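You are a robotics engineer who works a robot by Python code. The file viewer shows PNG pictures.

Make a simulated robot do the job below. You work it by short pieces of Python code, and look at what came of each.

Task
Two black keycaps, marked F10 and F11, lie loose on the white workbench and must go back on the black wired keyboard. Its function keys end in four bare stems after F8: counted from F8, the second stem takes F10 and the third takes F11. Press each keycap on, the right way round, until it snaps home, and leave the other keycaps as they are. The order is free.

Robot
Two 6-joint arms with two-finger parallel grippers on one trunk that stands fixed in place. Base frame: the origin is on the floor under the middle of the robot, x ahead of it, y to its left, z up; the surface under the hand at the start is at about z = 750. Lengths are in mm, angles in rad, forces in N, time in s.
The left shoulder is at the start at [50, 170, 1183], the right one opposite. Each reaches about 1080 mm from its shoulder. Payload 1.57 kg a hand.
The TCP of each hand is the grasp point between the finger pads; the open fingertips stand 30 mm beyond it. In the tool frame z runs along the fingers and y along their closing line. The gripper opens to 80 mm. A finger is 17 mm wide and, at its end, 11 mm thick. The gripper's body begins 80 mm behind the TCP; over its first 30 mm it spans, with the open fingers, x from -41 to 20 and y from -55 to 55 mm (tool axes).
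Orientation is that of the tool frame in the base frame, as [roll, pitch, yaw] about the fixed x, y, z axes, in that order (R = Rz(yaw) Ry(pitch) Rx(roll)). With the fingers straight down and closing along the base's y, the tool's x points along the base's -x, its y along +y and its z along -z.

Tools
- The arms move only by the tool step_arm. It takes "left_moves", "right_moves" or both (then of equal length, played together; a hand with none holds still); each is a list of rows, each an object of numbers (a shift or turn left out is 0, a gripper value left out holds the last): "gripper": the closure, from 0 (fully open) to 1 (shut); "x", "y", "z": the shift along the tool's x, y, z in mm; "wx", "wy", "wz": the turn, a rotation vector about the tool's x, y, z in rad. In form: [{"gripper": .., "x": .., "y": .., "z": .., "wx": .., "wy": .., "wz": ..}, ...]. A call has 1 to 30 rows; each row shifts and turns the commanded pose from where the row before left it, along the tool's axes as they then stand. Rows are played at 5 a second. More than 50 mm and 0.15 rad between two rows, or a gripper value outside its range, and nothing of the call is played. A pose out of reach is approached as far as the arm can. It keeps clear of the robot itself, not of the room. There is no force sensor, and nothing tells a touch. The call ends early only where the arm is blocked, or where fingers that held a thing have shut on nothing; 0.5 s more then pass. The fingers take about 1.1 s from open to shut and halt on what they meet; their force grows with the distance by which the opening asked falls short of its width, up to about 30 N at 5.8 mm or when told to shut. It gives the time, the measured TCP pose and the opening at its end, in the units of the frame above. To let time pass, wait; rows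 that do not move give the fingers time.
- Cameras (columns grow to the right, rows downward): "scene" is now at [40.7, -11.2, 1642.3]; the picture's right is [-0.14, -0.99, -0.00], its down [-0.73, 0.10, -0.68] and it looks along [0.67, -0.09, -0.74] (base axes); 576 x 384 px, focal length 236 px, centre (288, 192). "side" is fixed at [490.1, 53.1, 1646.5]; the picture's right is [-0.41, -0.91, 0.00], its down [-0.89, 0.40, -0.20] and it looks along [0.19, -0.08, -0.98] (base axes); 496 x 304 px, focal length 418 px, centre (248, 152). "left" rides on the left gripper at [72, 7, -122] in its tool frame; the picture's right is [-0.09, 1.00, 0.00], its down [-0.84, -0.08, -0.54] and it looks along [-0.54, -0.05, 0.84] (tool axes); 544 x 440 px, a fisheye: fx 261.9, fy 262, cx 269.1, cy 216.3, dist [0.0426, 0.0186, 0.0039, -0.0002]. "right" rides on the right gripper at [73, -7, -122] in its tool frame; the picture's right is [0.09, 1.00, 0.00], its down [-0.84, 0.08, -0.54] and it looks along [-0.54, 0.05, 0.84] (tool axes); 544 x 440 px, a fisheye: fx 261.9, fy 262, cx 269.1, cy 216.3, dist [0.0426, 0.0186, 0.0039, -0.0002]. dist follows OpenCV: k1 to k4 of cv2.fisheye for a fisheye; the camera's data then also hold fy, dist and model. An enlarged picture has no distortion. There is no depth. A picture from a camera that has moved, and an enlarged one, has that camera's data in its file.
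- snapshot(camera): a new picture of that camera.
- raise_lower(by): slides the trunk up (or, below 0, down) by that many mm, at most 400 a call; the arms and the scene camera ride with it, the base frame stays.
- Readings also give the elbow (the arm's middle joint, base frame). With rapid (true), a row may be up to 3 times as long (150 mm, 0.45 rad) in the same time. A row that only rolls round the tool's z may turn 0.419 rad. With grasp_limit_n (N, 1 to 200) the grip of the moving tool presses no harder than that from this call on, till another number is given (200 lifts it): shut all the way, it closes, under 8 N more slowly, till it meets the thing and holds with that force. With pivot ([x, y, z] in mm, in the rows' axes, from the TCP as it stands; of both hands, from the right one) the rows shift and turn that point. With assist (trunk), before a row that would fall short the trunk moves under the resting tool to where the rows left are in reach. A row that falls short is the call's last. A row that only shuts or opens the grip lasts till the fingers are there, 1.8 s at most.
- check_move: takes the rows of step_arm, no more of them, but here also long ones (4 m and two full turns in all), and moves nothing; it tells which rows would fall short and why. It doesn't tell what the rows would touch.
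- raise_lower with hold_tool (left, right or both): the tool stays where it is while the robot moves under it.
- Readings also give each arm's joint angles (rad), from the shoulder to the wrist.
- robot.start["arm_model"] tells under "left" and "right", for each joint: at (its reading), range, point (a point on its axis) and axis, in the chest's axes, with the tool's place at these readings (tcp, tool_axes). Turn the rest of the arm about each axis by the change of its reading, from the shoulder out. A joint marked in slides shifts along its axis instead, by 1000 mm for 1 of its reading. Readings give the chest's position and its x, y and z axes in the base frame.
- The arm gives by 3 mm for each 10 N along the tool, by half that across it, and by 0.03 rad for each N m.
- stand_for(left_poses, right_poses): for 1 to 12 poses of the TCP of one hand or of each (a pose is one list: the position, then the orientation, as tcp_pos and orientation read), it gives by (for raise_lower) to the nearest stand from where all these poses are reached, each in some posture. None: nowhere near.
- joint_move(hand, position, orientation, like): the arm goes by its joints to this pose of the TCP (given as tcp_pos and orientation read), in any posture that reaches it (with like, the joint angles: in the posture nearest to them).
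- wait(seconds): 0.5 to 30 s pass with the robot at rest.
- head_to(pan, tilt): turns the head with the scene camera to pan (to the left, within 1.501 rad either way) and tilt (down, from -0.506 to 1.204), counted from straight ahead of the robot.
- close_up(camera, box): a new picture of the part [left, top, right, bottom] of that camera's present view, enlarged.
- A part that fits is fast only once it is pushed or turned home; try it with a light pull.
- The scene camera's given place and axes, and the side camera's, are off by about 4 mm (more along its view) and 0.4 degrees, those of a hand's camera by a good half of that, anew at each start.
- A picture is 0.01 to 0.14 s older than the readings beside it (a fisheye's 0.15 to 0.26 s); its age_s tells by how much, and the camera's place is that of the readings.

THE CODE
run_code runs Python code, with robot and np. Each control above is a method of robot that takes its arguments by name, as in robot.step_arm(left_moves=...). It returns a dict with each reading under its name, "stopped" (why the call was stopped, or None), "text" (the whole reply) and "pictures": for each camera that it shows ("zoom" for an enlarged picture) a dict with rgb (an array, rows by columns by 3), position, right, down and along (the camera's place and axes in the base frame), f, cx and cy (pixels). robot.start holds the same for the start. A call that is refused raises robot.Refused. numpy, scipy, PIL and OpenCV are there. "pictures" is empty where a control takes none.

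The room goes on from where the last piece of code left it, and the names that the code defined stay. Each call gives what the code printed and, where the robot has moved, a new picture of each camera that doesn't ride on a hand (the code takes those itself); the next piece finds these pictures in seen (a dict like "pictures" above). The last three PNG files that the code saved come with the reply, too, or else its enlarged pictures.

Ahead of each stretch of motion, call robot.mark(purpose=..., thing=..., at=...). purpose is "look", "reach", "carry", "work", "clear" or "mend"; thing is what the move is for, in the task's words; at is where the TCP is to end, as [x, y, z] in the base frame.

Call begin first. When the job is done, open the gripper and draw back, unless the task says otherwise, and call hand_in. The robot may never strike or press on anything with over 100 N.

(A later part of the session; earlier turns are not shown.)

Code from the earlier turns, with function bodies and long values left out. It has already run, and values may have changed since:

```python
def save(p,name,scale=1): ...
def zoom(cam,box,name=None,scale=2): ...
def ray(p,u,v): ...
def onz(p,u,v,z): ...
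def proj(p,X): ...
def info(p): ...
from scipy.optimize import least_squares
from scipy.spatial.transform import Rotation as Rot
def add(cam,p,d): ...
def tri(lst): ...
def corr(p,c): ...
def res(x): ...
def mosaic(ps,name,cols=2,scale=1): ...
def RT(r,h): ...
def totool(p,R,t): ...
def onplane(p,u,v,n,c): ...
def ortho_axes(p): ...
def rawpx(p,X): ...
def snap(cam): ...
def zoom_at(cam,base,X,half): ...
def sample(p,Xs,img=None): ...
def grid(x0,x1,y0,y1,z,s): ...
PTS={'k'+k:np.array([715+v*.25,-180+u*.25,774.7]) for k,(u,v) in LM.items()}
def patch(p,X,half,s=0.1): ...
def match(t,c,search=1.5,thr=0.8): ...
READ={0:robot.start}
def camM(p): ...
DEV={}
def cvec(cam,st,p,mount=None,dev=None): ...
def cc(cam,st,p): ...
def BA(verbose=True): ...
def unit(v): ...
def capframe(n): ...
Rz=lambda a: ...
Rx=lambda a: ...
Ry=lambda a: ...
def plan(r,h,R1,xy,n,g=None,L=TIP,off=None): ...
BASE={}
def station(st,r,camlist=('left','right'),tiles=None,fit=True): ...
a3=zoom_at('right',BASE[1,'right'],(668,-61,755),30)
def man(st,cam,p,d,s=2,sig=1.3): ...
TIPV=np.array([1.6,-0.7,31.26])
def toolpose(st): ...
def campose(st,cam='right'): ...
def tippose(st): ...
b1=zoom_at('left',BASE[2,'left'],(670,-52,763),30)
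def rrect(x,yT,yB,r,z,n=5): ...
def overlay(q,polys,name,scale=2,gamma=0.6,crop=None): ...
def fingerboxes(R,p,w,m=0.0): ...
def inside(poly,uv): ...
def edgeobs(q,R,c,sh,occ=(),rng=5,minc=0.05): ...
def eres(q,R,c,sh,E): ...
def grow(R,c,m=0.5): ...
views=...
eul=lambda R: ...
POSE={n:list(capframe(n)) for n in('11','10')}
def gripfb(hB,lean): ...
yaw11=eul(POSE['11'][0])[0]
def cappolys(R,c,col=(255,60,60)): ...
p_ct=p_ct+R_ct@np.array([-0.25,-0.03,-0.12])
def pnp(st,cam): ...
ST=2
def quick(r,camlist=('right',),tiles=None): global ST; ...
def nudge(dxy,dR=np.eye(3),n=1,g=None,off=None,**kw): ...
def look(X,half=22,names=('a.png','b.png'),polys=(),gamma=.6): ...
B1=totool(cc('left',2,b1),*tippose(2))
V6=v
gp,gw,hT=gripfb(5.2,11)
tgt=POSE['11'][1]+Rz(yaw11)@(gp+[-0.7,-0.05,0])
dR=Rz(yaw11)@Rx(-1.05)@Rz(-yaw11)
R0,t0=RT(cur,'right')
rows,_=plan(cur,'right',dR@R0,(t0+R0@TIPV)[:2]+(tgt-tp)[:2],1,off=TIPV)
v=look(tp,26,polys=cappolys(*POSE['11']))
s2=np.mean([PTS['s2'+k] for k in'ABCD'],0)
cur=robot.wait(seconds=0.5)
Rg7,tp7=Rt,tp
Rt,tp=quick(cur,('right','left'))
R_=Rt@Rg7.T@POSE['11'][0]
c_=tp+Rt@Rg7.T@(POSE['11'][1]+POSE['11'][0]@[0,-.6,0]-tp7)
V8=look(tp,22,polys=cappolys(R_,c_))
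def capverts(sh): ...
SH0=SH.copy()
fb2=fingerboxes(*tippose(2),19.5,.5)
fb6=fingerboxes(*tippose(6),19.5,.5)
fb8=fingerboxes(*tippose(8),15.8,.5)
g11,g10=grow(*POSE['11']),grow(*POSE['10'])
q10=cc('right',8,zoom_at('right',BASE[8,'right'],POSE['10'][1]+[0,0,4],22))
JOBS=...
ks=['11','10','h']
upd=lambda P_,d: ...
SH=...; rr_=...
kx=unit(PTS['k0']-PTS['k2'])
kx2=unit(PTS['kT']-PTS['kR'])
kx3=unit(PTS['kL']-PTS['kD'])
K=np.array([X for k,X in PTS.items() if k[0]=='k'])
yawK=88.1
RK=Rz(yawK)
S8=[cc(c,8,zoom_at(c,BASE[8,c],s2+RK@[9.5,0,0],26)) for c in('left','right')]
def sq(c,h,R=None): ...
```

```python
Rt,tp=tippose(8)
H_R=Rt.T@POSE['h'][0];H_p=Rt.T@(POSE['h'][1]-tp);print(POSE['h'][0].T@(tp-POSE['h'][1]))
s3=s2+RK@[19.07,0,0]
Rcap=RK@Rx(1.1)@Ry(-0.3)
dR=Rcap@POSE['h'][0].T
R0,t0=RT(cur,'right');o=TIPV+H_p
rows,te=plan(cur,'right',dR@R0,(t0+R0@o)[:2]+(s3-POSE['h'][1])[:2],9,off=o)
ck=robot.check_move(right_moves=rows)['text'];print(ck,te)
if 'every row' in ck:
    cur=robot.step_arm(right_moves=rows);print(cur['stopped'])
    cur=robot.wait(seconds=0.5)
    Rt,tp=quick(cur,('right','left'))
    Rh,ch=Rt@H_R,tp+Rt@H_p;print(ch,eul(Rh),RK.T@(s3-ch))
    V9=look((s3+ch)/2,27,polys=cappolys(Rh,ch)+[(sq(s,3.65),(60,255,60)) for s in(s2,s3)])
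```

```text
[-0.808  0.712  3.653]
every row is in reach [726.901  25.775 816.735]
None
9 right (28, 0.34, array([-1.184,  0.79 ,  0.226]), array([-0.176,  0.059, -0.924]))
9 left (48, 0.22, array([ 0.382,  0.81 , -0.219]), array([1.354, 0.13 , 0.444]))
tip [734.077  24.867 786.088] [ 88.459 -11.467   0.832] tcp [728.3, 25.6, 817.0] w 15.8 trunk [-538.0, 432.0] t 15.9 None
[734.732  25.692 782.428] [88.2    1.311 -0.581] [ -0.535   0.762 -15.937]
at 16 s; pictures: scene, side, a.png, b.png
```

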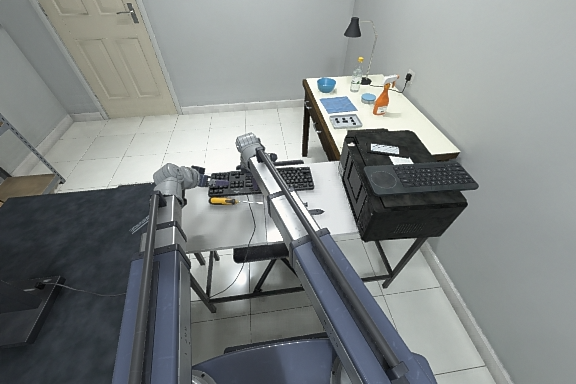

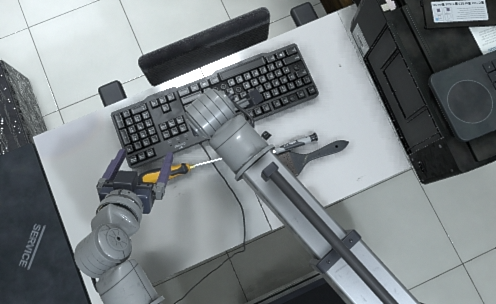

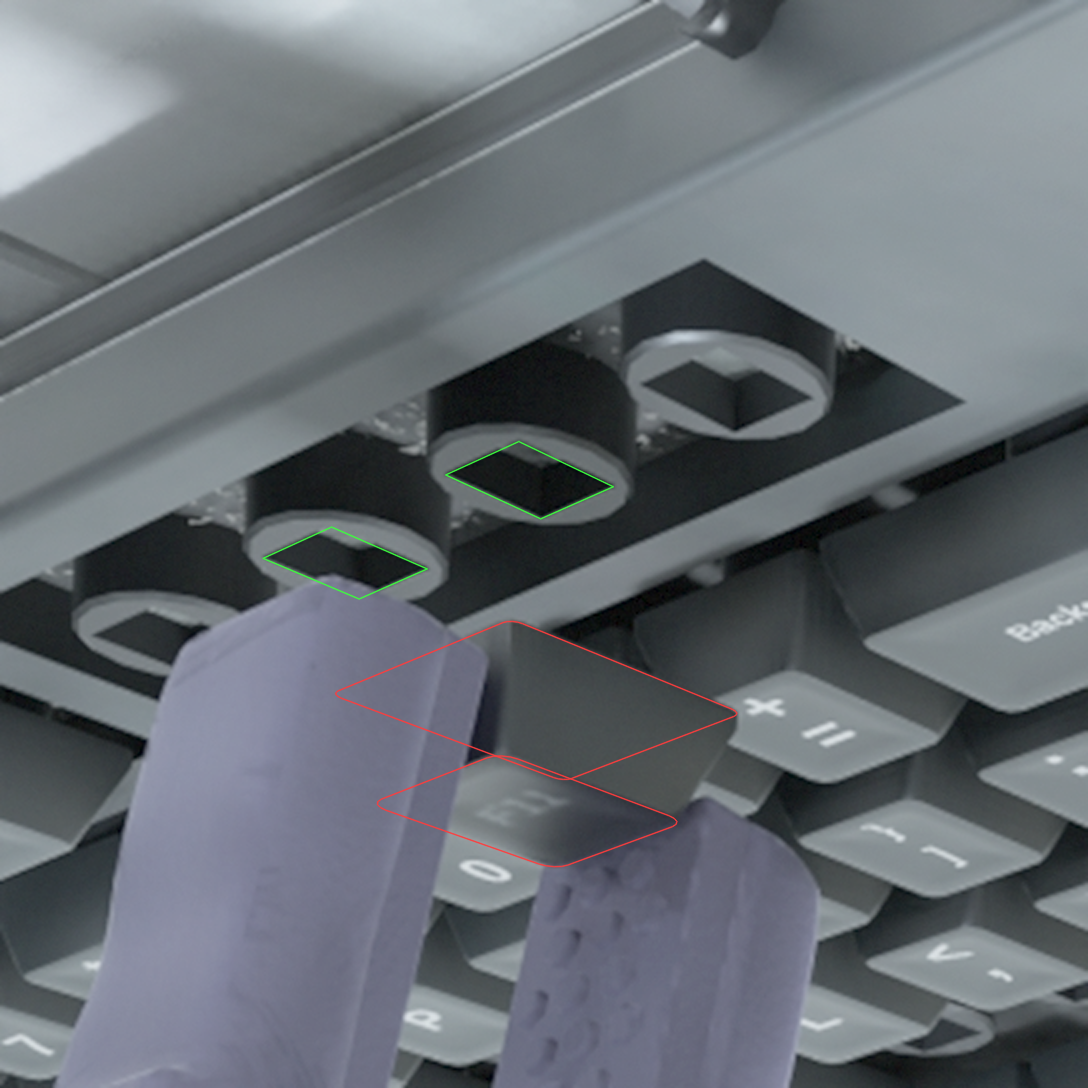

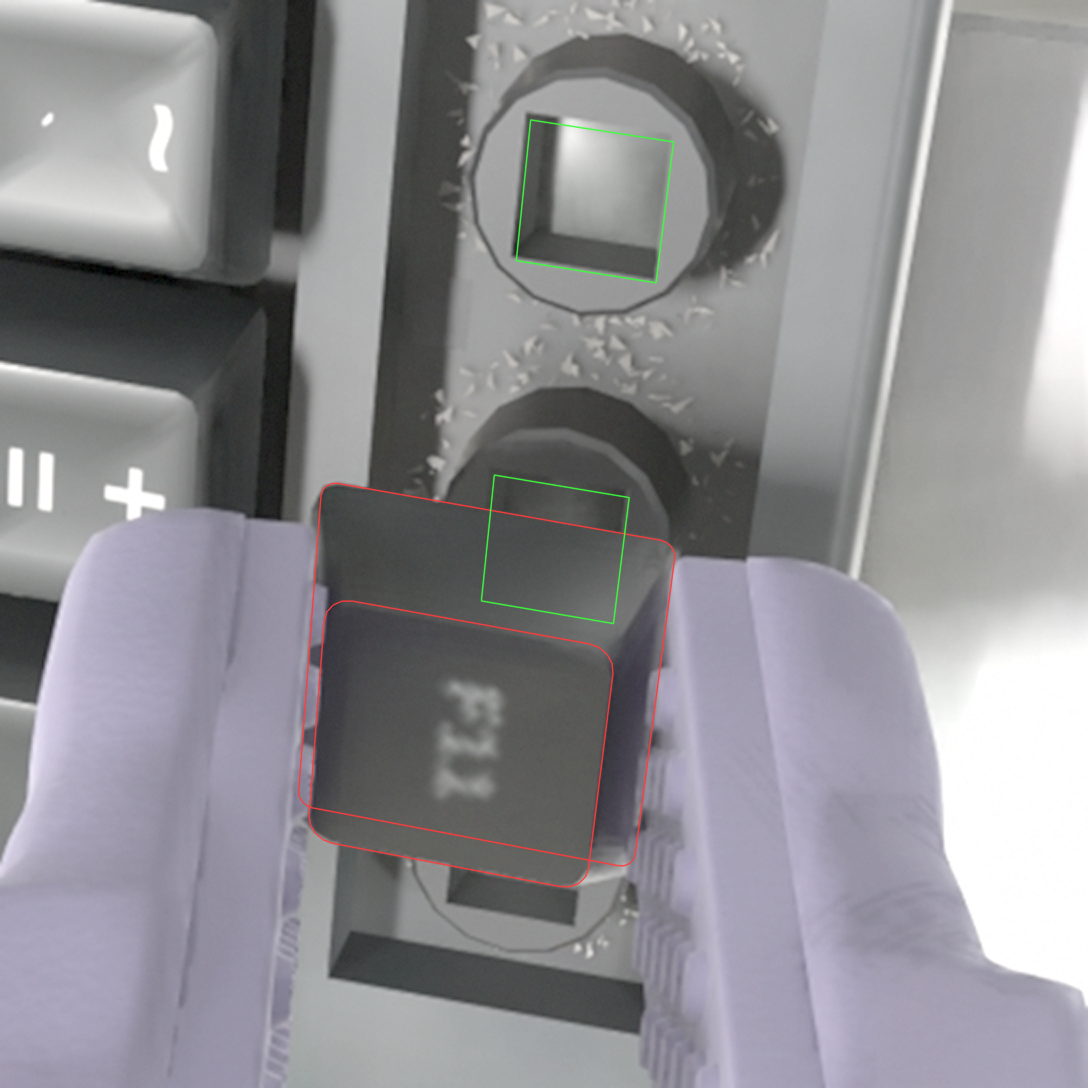

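```python
cn=[(V9[1],0,-1,-1,526,113),(V9[1],0,-1,1,670,137),(V9[1],0,1,1,653,281),(V9[1],0,1,-1,511,256),(V9[1],2,1,-1,446,902),(V9[1],2,1,1,573,926),
(V9[0],1,-1,1,445,475),(V9[0],1,1,-1,615,487),(V9[0],1,-1,-1,540,519),(V9[0],2,-1,1,640,385),(V9[0],2,1,-1,815,398),(V9[0],2,-1,-1,736,431)]
s=least_squares(lambda x:np.concatenate([proj(q,x[:3]+RK@[19.07*i+a*x[3],b*x[3],0])-[u/2,v/2] for q,i,a,b,u,v in cn]),np.r_[s2,3.65]);print(s.x,s.fun)
s2=s.x[:3];s3=s2+RK@[19.07,0,0];HH=s.x[3]
cur=robot.raise_lower(by=-11);print(cur['t'],cur['stopped'])
cur=robot.wait(seconds=0.5)
KT=[(745,-70,774),(765,-25,774),(775,25,774),(800,-70,774),(800,-15,774),(780,80,774)]
def held(target,cams_=('right','left'),half=24):
    global Rt,tp,Rh,ch
    Rt,tp=quick(cur,cams_,KT)
    Rh,ch=Rt@H_R,tp+Rt@H_p;print('cap',ch,eul(Rh),'to go',RK.T@(target-(ch+Rh@[0,0,-1.5]))-[0,0,1.5])
    return look(target+[0,0,5],half,polys=cappolys(Rh,ch)+[(sq(s2+RK@[19.07*i,0,0],HH),(60,255,60)) for i in(-1,0,1,2)])
V10=held(s3)
```

```text
[733.541   5.954 766.291   3.709] [ 0.174  0.318  0.728 -0.512  0.318 -0.923  0.401  0.301  0.038  0.307  0.079 -0.135  0.418 -0.382  0.496 -0.384  1.118 -0.106  0.386  0.104 -0.229
  0.296 -0.13   1.187]
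16.6 None
10 right (33, 0.33, array([-1.73 ,  1.144, -0.528]), array([-1.476, -0.834, -0.739]))
10 left (35, 0.26, array([ 0.856,  0.093, -0.528]), array([-0.605,  0.927,  1.033]))
tip [733.928  25.276 775.17 ] [ 88.487 -11.517   0.814] tcp [728.1, 26.0, 806.0] w 15.8 trunk [-527.0, 443.0] t 17.1 None
cap [734.585  26.102 771.511] [88.231  1.26  -0.598] to go [-1.117  0.343 -5.22 ]
at 17 s; pictures: scene, side, a.png, b.png
```

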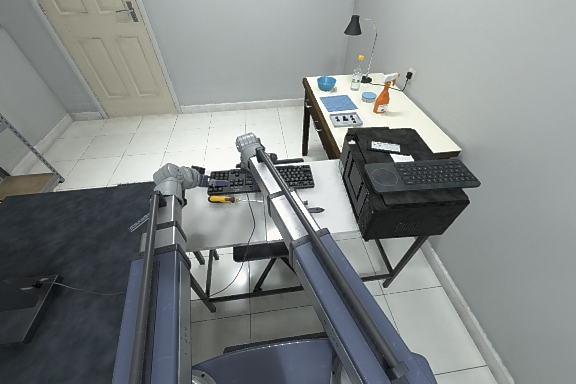

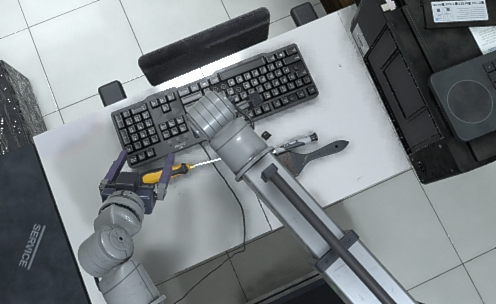

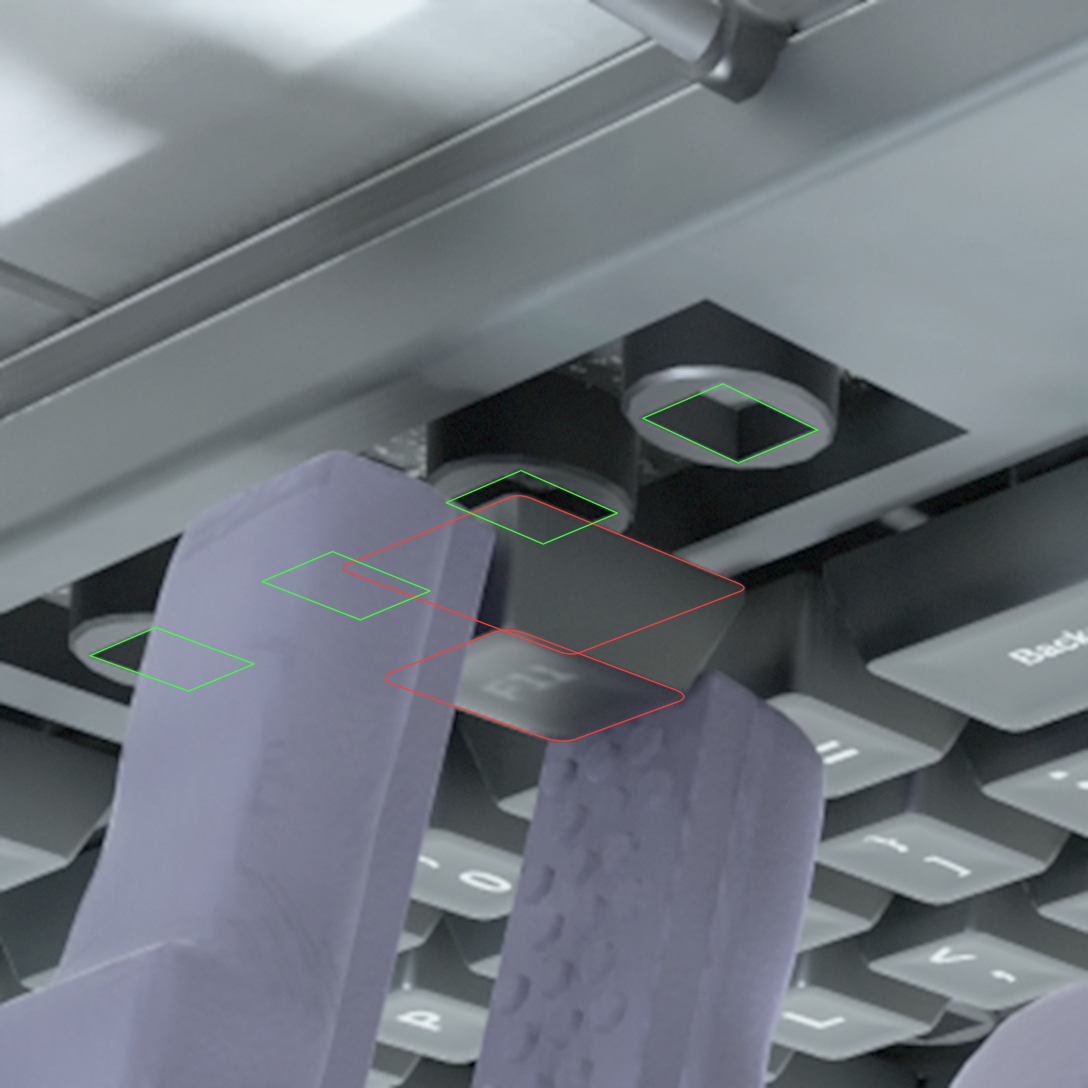

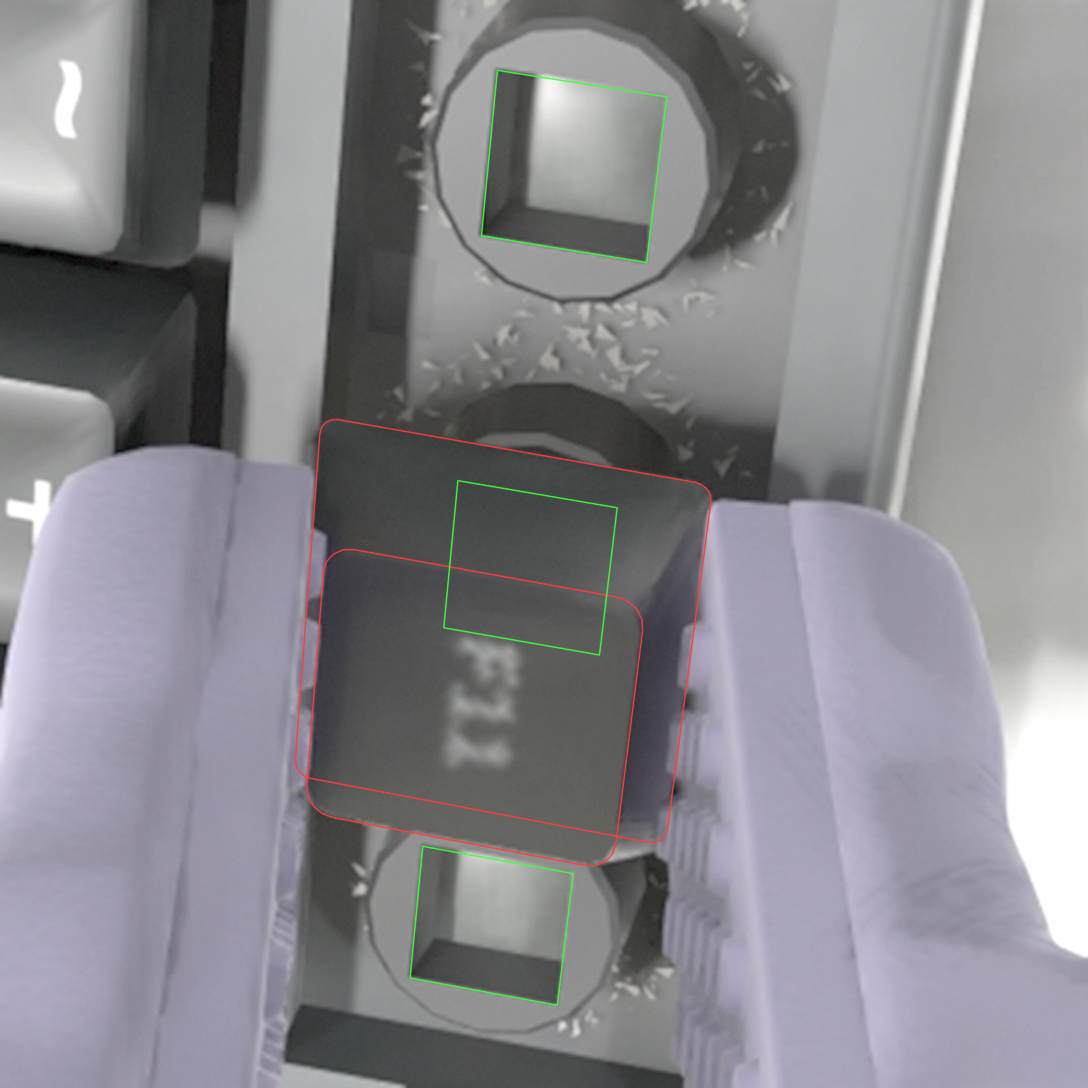

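```python
d=s3-(ch+Rh@[0,0,-1.5])
cur=nudge(d);cur=robot.wait(seconds=0.5)
V=held(s3)
```

```text
11 right (33, 0.25, array([-1.076,  0.332,  0.258]), array([-0.154,  0.147,  1.14 ]))
11 left (33, 0.25, array([ 0.95 ,  0.064, -0.599]), array([-0.624,  0.957,  0.945]))
tip [734.285  23.997 775.133] [ 88.487 -11.52    0.839] tcp [726.5, 24.0, 804.5] w 15.8 trunk [-527.0, 443.0] t 18.1 None
cap [734.943  24.821 771.474] [88.225  1.258 -0.574] to go [ 0.152  0.743 -5.183]
at 18 s; pictures: scene, side, a.png, b.png
```

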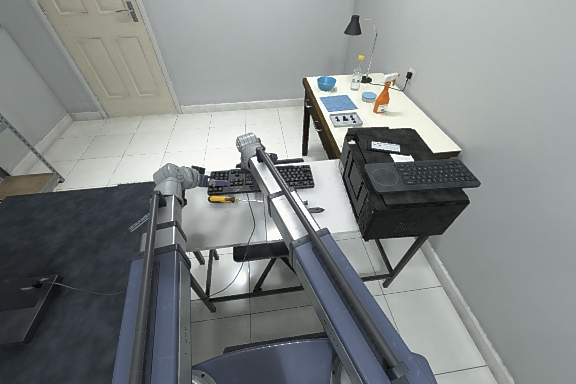

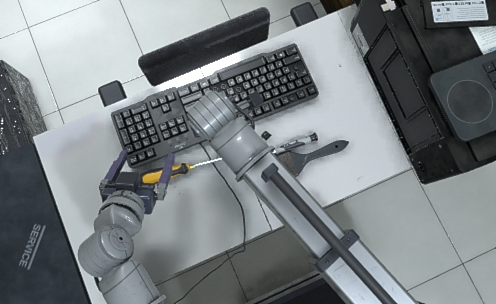

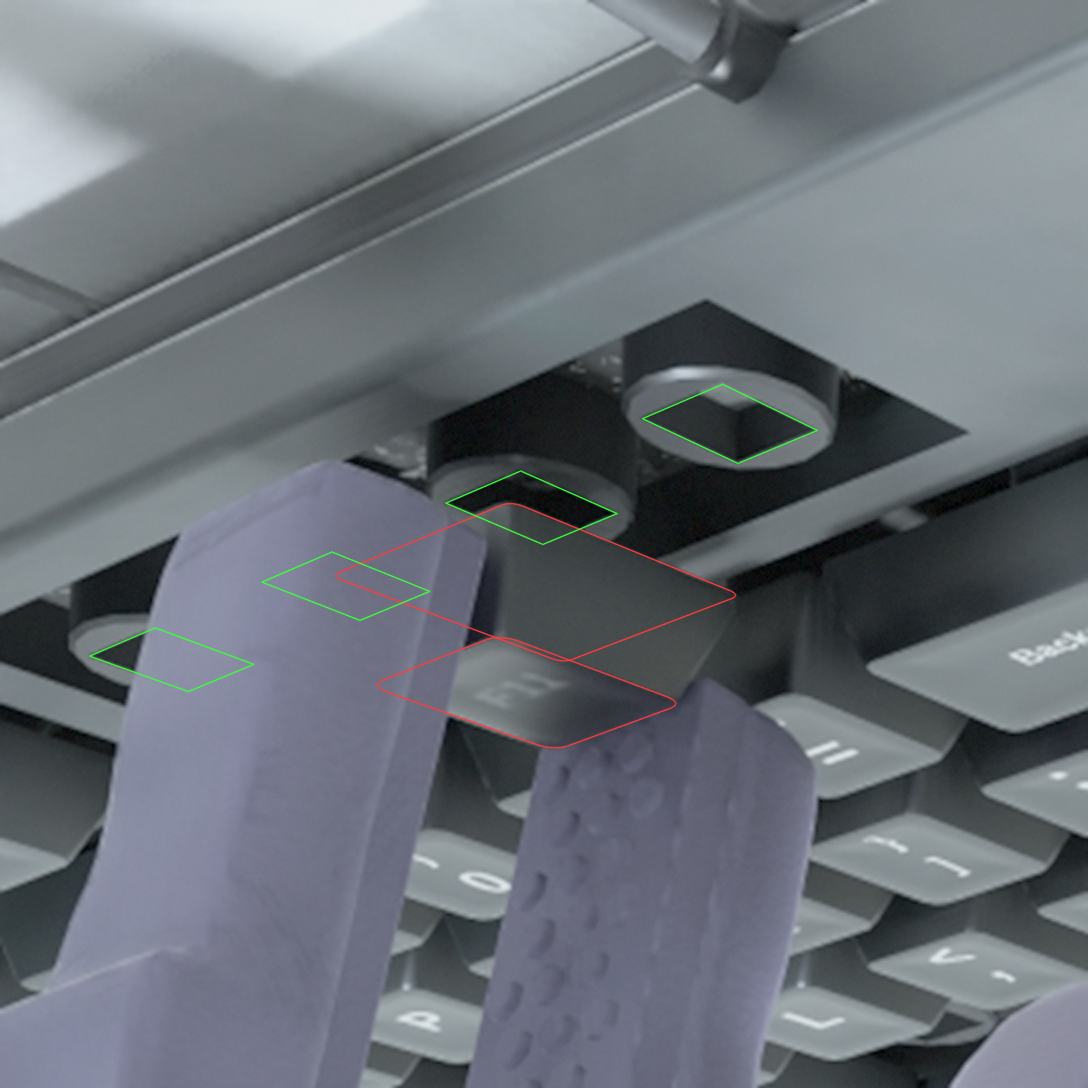

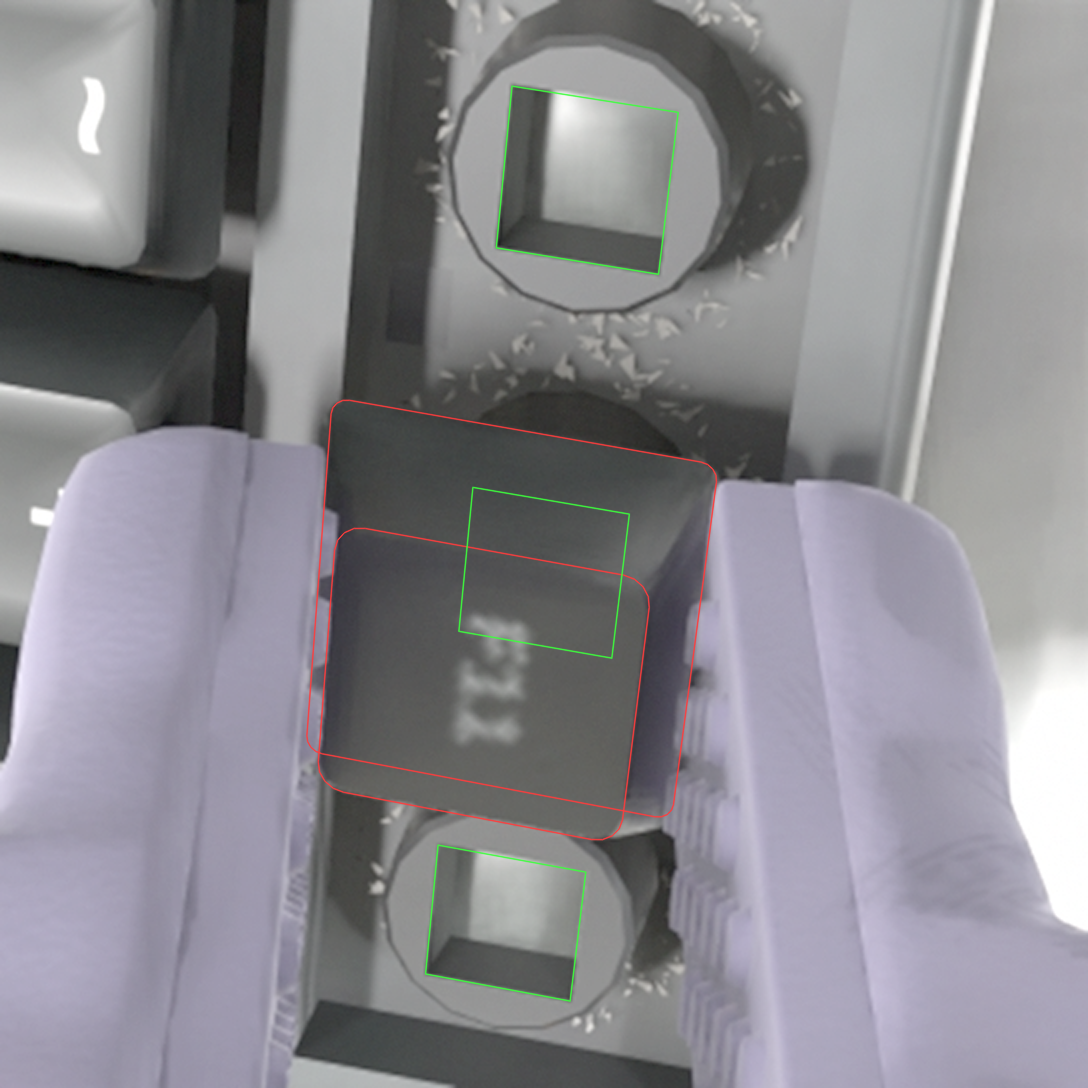

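```python
for st in(2,5,6,7,8,9,10,11):
    R0,t0=RT(READ[st],'right');Rt_,tp_=tippose(st)
    b=ortho_axes(BASE[st,'right']);q=corr(b,cvec('right',st,b,None,np.zeros(6)));tb=q['position']+camM(q)@p_ct
    lp=campose(st,'left')[1] if (st,'left') in DEV else None
    print(st,'act',tp_,'read-act',t0+R0@(TIPV+[-.25,-.03,-.12])-tp_,'cam-act',tb-tp_,'left',lp,READ[st]['chest position'])
save(a3,'a.png',0.1)
```

```text
2 act [670.82  -53.416 772.759] read-act [ 0.747  0.323 -0.001] cam-act [0.798 0.029 0.317] left [579.414 246.313 896.94 ] [1.1, 0.5, 1020.2]
5 act [668.507 -52.615 772.848] read-act [ 2.812  0.497 -0.2  ] cam-act [ 0.025 -0.676  0.056] left None [1.1, 0.5, 1020.2]
6 act [668.028 -52.331 754.52 ] read-act [ 0.843 -0.653  0.34 ] cam-act [0.953 0.198 0.088] left [579.291 245.857 879.02 ] [0.4, 0.1, 1002.6]
7 act [668.739 -51.927 755.407] read-act [ 0.769 -0.723 -0.12 ] cam-act [ 1.157 -0.341  0.046] left [579.143 245.827 879.175] [0.3, 0.1, 1002.6]
8 act [668.747 -52.167 785.784] read-act [ 0.461 -0.784  0.003] cam-act [-0.055 -0.12  -0.495] left [579.313 246.36  909.356] [0.6, 0.5, 1033.1]
9 act [734.077  24.867 786.088] read-act [ 1.046 -1.284  0.557] cam-act [ 1.125 -0.739 -0.212] left [579.395 246.541 909.353] [0.7, 0.7, 1033.1]
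10 act [733.928  25.276 775.17 ] read-act [ 0.971 -1.217  0.464] cam-act [ 1.549 -0.901  0.615] left [578.869 246.326 898.444] [0.6, -0.2, 1021.4]
11 act [734.285  23.997 775.133] read-act [-0.899 -2.032 -0.972] cam-act [ 1.182 -0.338 -0.243] left [578.963 246.296 898.373] [0.6, -0.2, 1021.4]
at 18 s; pictures: a.png
```

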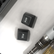

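```python
d=(s3-(ch+Rh@[0,0,-1.5]))*0.9
cur=nudge(d);cur=robot.wait(seconds=0.5)
V=held(s3)
d=s3-(ch+Rh@[0,0,-1.5])
if np.abs(d[:2]).max()<0.45:
    robot.mark(purpose='work',thing='keycap F11',at=[727.5,24.5,800])
    cur=robot.raise_lower(by=-4.6);print(cur['stopped']);cur=robot.wait(seconds=0.5)
    V=held(s3)
```

```text
12 right (34, 0.23, array([-0.896,  1.058, -0.381]), array([-0.785, -0.856, -0.216]))
12 left (33, 0.28, array([ 0.973,  0.075, -0.596]), array([-0.615,  1.047,  0.914]))
tip [732.835  23.905 775.205] [ 88.505 -11.478   0.813] tcp [726.8, 23.9, 806.2] w 15.8 trunk [-527.0, 443.0] t 19.3 None
cap [733.489  24.731 771.546] [88.25   1.299 -0.599] to go [ 0.29  -0.708 -5.255]
at 19 s; pictures: scene, side, a.png, b.png
```

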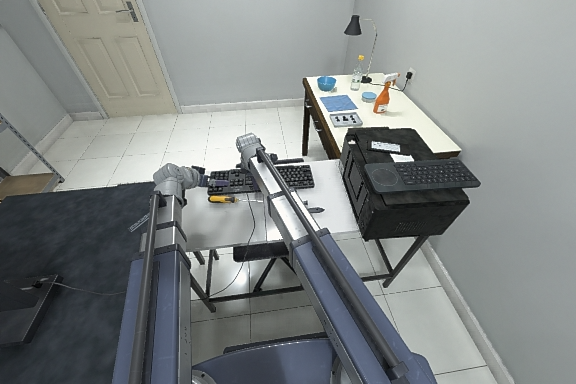

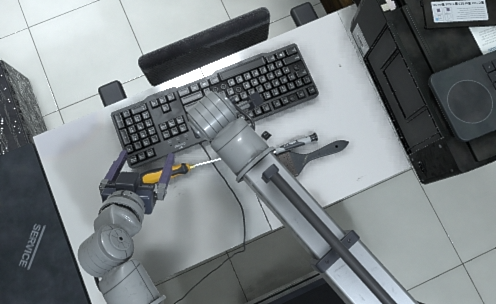

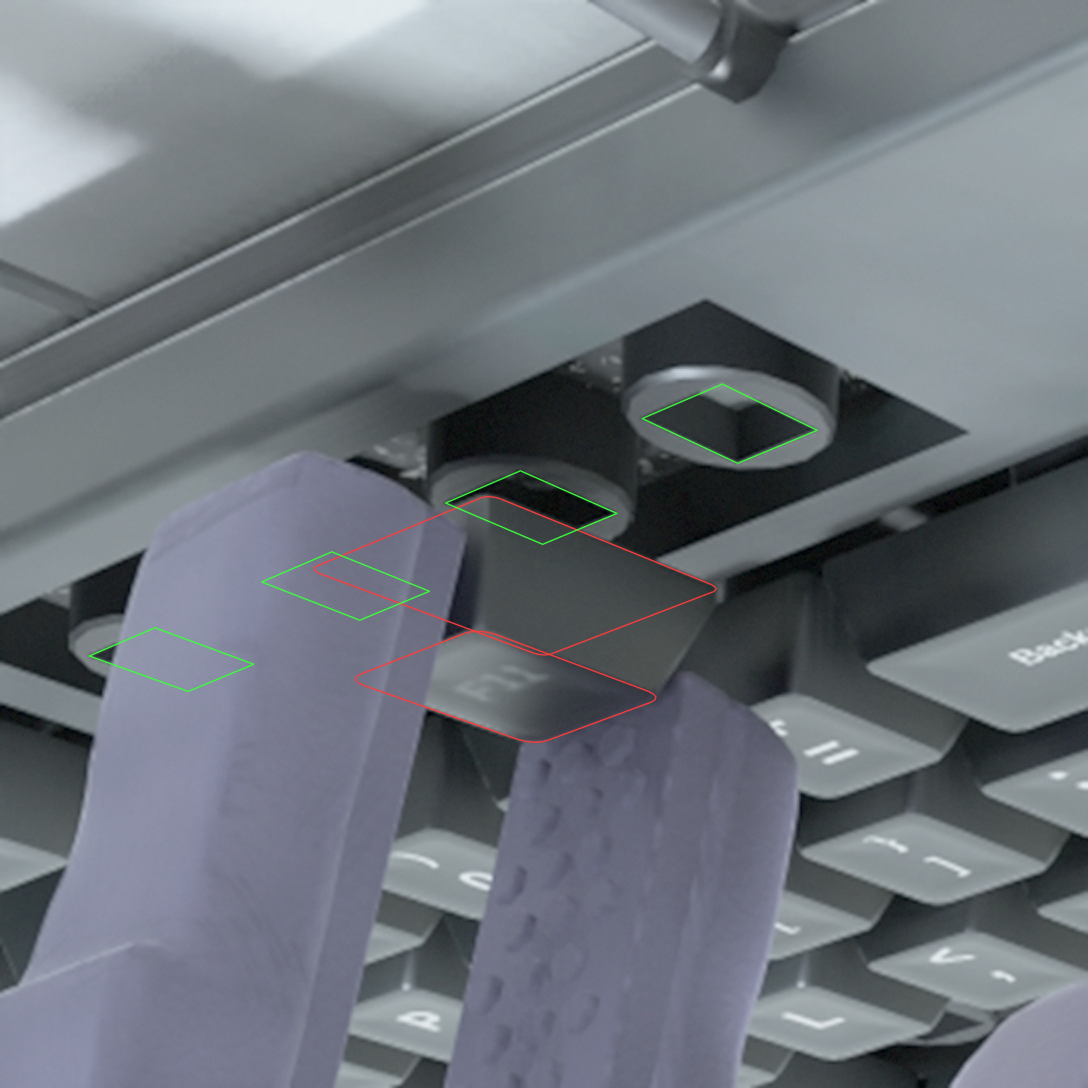

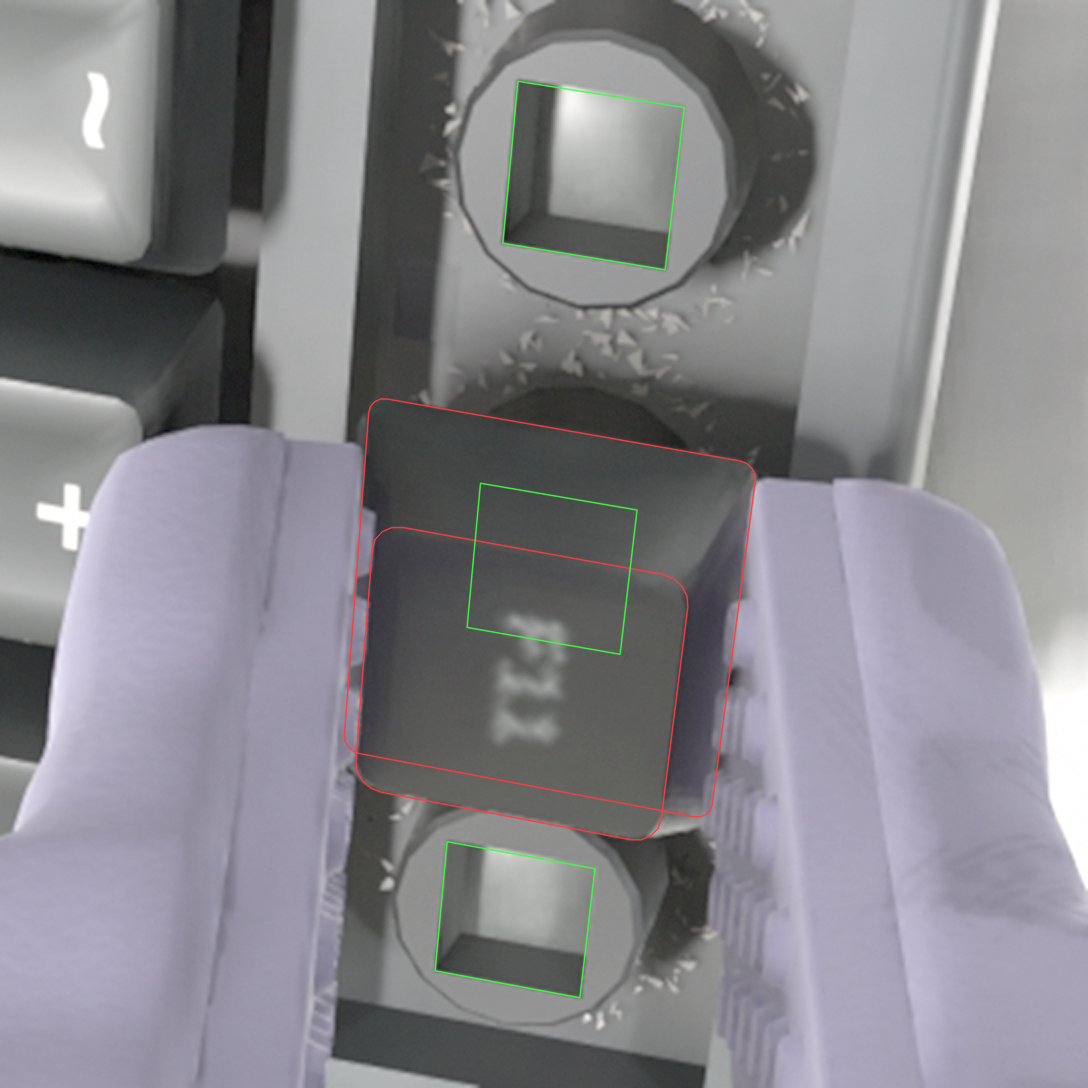

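```python
cur=nudge(RK@[0.12,-0.5,0]);cur=robot.wait(seconds=0.5)
V=held(s3)
d=s3-(ch+Rh@[0,0,-1.5])
if np.abs(d[:2]).max()<0.5:
    robot.mark(purpose='work',thing='keycap F11',at=[727.5,24.5,800])
    cur=robot.raise_lower(by=-4.4);print(cur['stopped']);cur=robot.wait(seconds=0.5)
    V=held(s3)
```

```text
13 right (34, 0.3, array([-1.142,  1.008, -0.383]), array([-1.585, -1.151, -0.799]))
13 left (34, 0.29, array([ 1.011,  0.09 , -0.62 ]), array([-0.681,  0.979,  0.792]))
tip [733.086  24.008 775.149] [ 88.472 -11.496   0.861] tcp [727.3, 24.1, 806.1] w 15.8 trunk [-527.0, 443.0] t 20.1 None
cap [733.742  24.831 771.49 ] [88.206  1.281 -0.552] to go [ 0.183 -0.458 -5.199]
None
14 right (35, 0.3, array([-0.97 ,  0.365,  0.009]), array([0.543, 1.115, 0.119]))
14 left (32, 0.18, array([ 1.021, -0.204, -0.087]), array([0.614, 2.199, 0.89 ]))
tip [732.939  24.006 770.994] [ 88.499 -11.468   0.815] tcp [727.2, 24.3, 802.0] w 15.8 trunk [-522.0, 448.0] t 21.4 None
cap [733.593  24.832 767.335] [88.243  1.31  -0.598] to go [ 0.185 -0.608 -1.044]
at 21 s; pictures: scene, side, a.png, b.png
```

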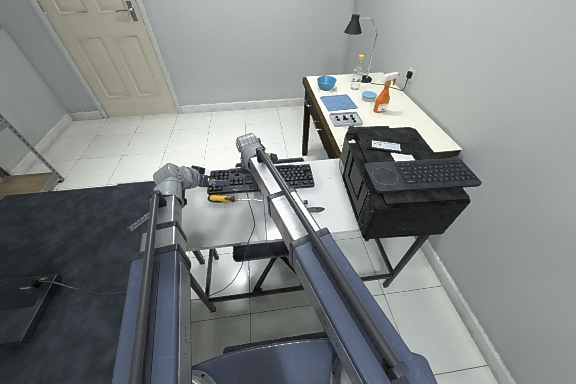

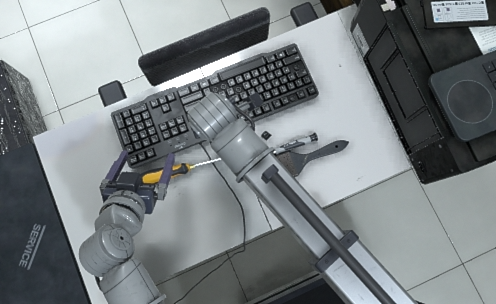

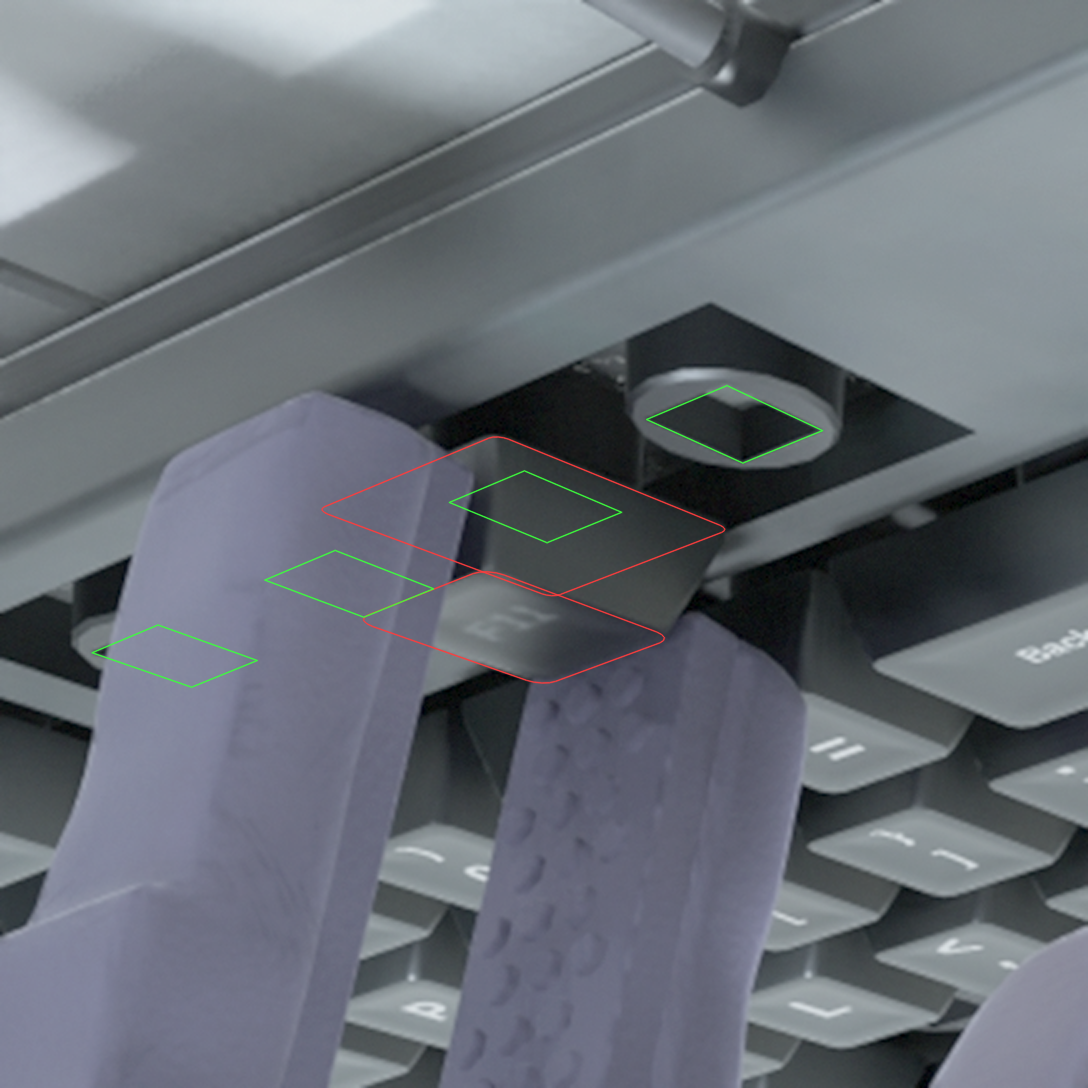

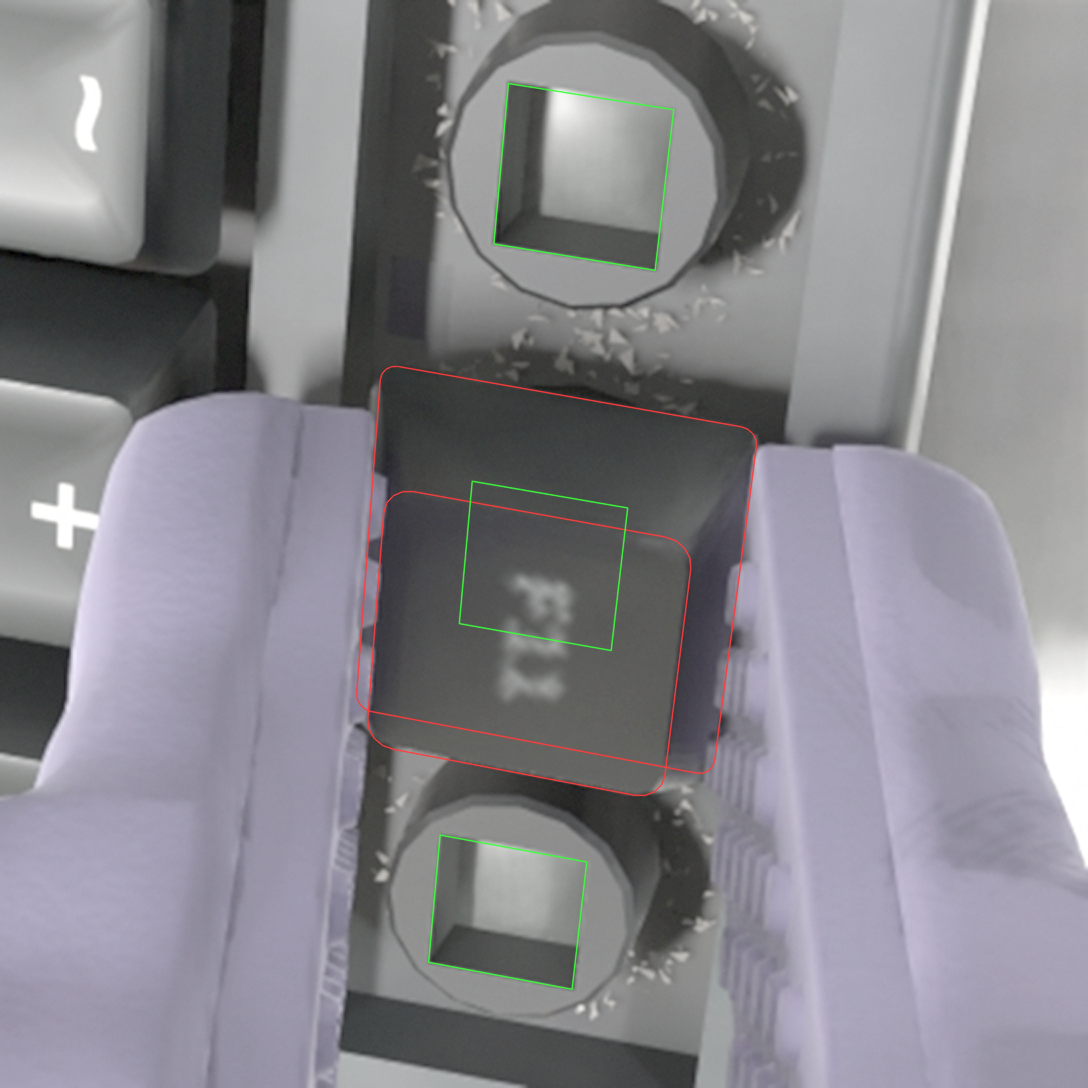

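```python
def give(sts):
    for st in sts:print(st,'left z',campose(st,'left')[1][2].round(2),'tip z',tippose(st)[1][2].round(2),'diff',(tippose(st)[1][2]-campose(st,'left')[1][2]).round(2))
cur=robot.raise_lower(by=-3.0);print(cur['stopped']);cur=robot.wait(seconds=0.5)
V=held(s3);give(range(9,ST+1))
```

```text
None
15 right (34, 0.32, array([-0.009,  0.718,  0.483]), array([ 0.339,  1.197, -0.428]))
15 left (29, 0.28, array([ 0.032, -0.565,  0.385]), array([0.533, 0.313, 0.035]))
tip [732.987  24.143 768.602] [ 88.483 -11.573   0.74 ] tcp [727.6, 24.4, 799.0] w 15.7 trunk [-519.0, 451.0] t 22.6 None
cap [733.648  24.973 764.945] [88.243  1.205 -0.671] to go [ 0.04  -0.555  1.346]
9 left z 909.35 tip z 786.09 diff -123.27
10 left z 898.44 tip z 775.17 diff -123.27
11 left z 898.37 tip z 775.13 diff -123.24
12 left z 898.38 tip z 775.2 diff -123.17
13 left z 898.35 tip z 775.15 diff -123.2
14 left z 894.29 tip z 770.99 diff -123.29
15 left z 891.76 tip z 768.6 diff -123.16
at 23 s; pictures: scene, side, a.png, b.png
```

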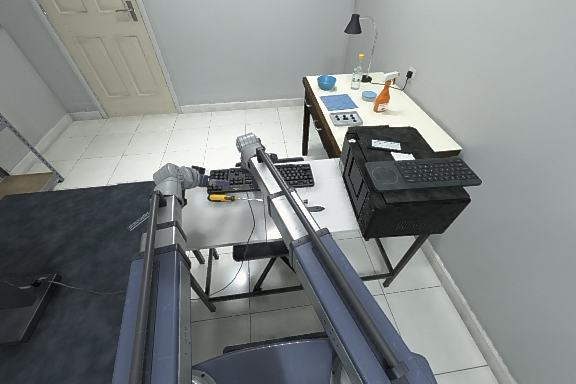

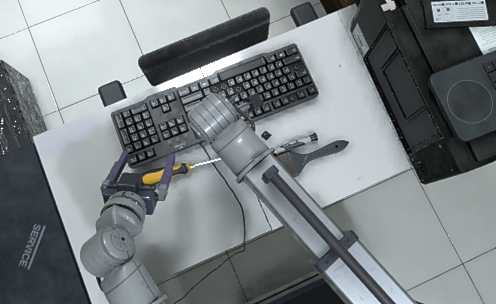

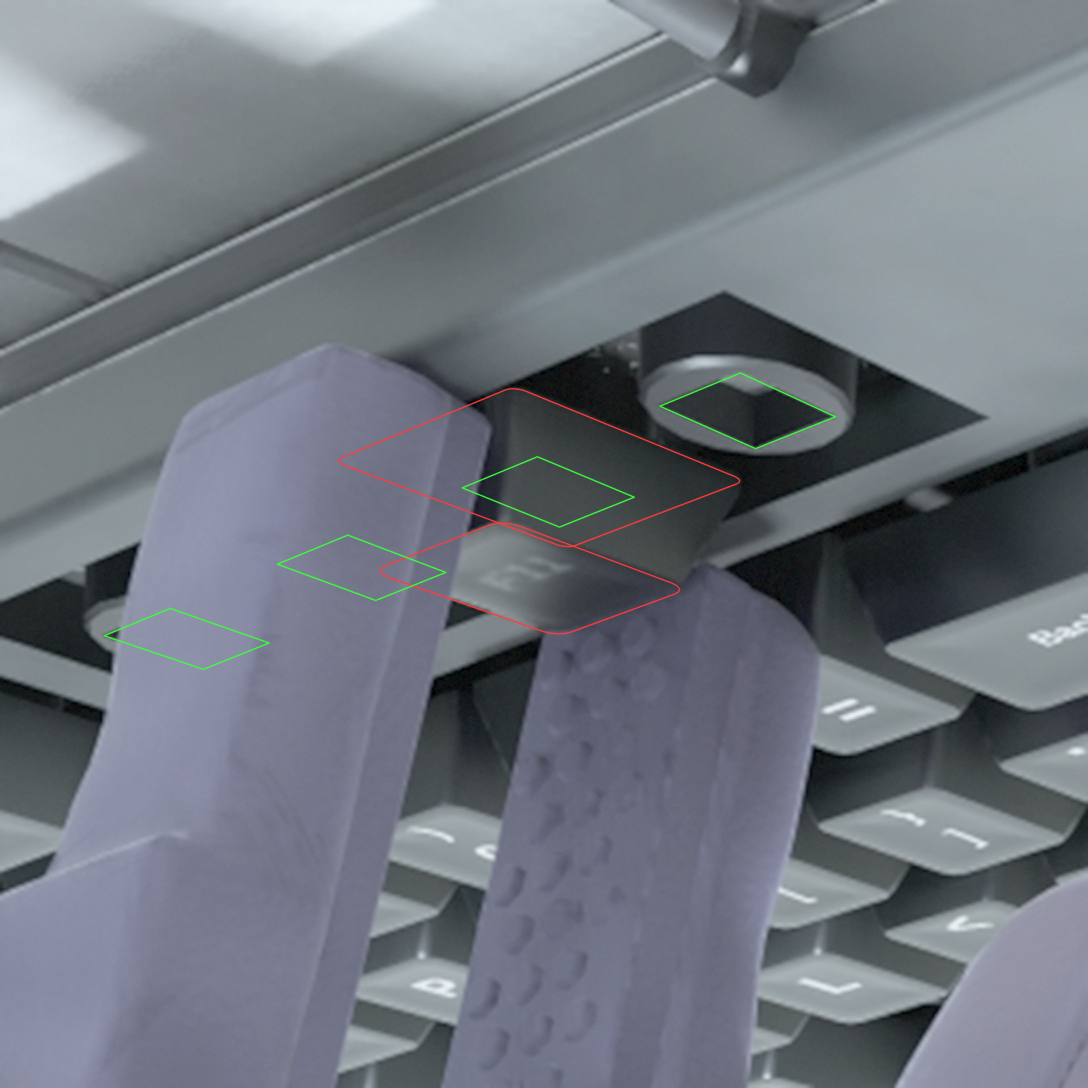

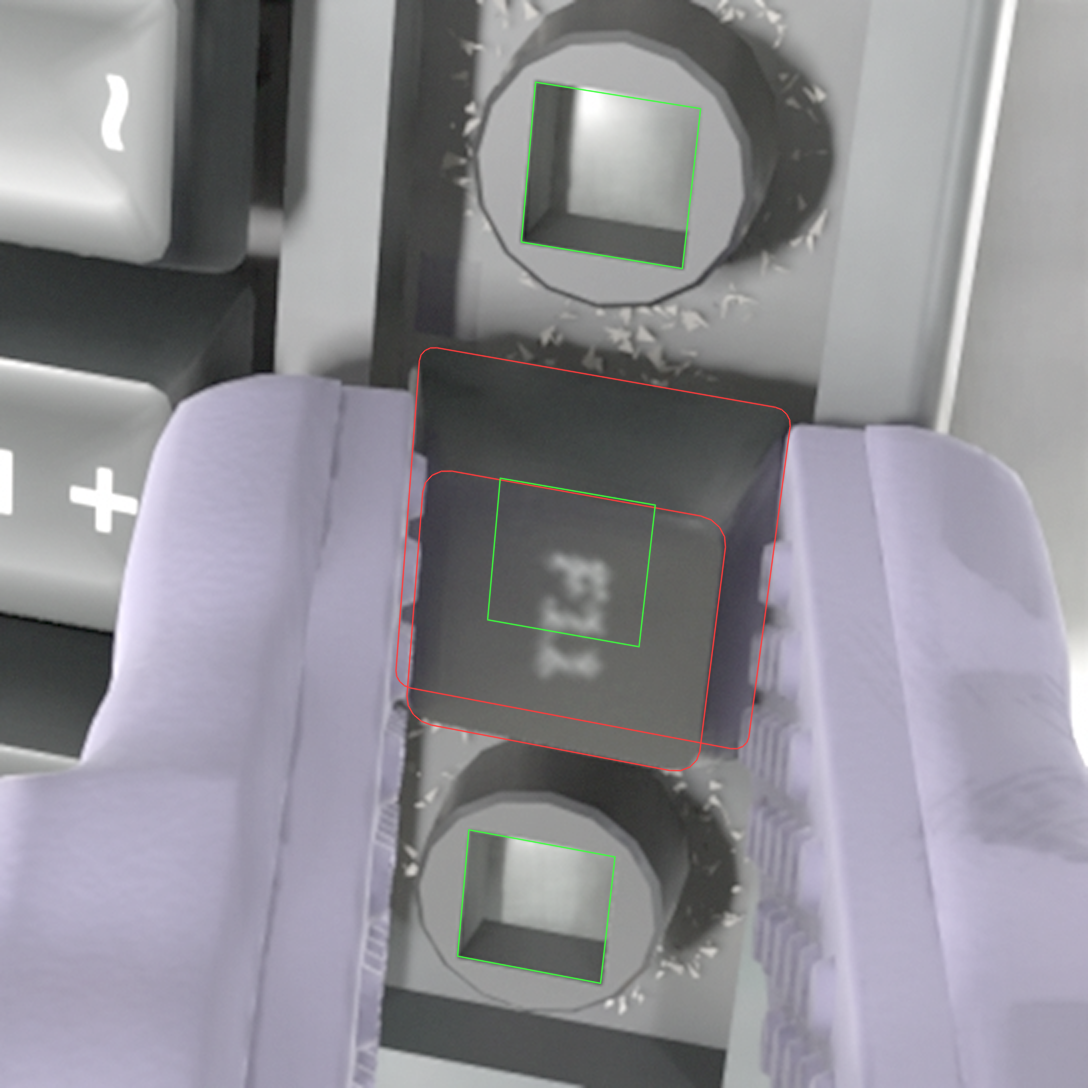

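```python
for y in(7.85,8.5,12,15,18,18.85,-7.85,-15,-18,-18.85):
    X=tp+Rt@[0,y,0];print(y,(RK.T@(X-s3))[1].round(2),X[2].round(2))
for k in'ABCD':print(k,RK.T@(PTS[k]-s3),PTS[k][2])
print(tri([(V[0],526/2,573/2),(V[1],574/2,616/2)]),PTS['kF8'],RK.T@(PTS['kF8']-s3),RK.T@(PTS['kF7']-s3))
q=cc('left',ST,zoom_at('left',BASE[ST,'left'],s3+[-10,5,0],16));overlay(q,[],'a.png',gamma=.45)
f8=s3+RK@[(RK.T@(PTS['kF7']-s3))[0]+19.07,0,0];f8[2]=766.15
qq=[cc(c,ST,zoom_at(c,BASE[ST,c],f8+[0,0,4],18)) for c in('left','right')]
mosaic([overlay(q,cappolys(RK,f8),None,1.5,.5) for q in qq],'b.png')
```

```text
7.85 8.85 767.03
8.5 9.48 766.9
12 12.91 766.19
15 15.85 765.59
18 18.79 764.99
18.85 19.62 764.82
-7.85 -6.53 770.18
-15 -13.54 771.61
-18 -16.48 772.21
-18.85 -17.31 772.38
A [-48.419  10.3    -0.701] 765.5902914079004
B [-48.417 -10.245  -0.627] 765.6642480073264
C [29.507 10.452 -0.615] 765.6762845424528
D [ 29.599 -10.137  -0.371] 765.9206785027569
[732.813  24.723 772.359] [730.854 -39.675 773.866] [-64.763   1.172   7.575] [-83.975   1.035   7.562]
at 23 s; pictures: a.png, b.png
```

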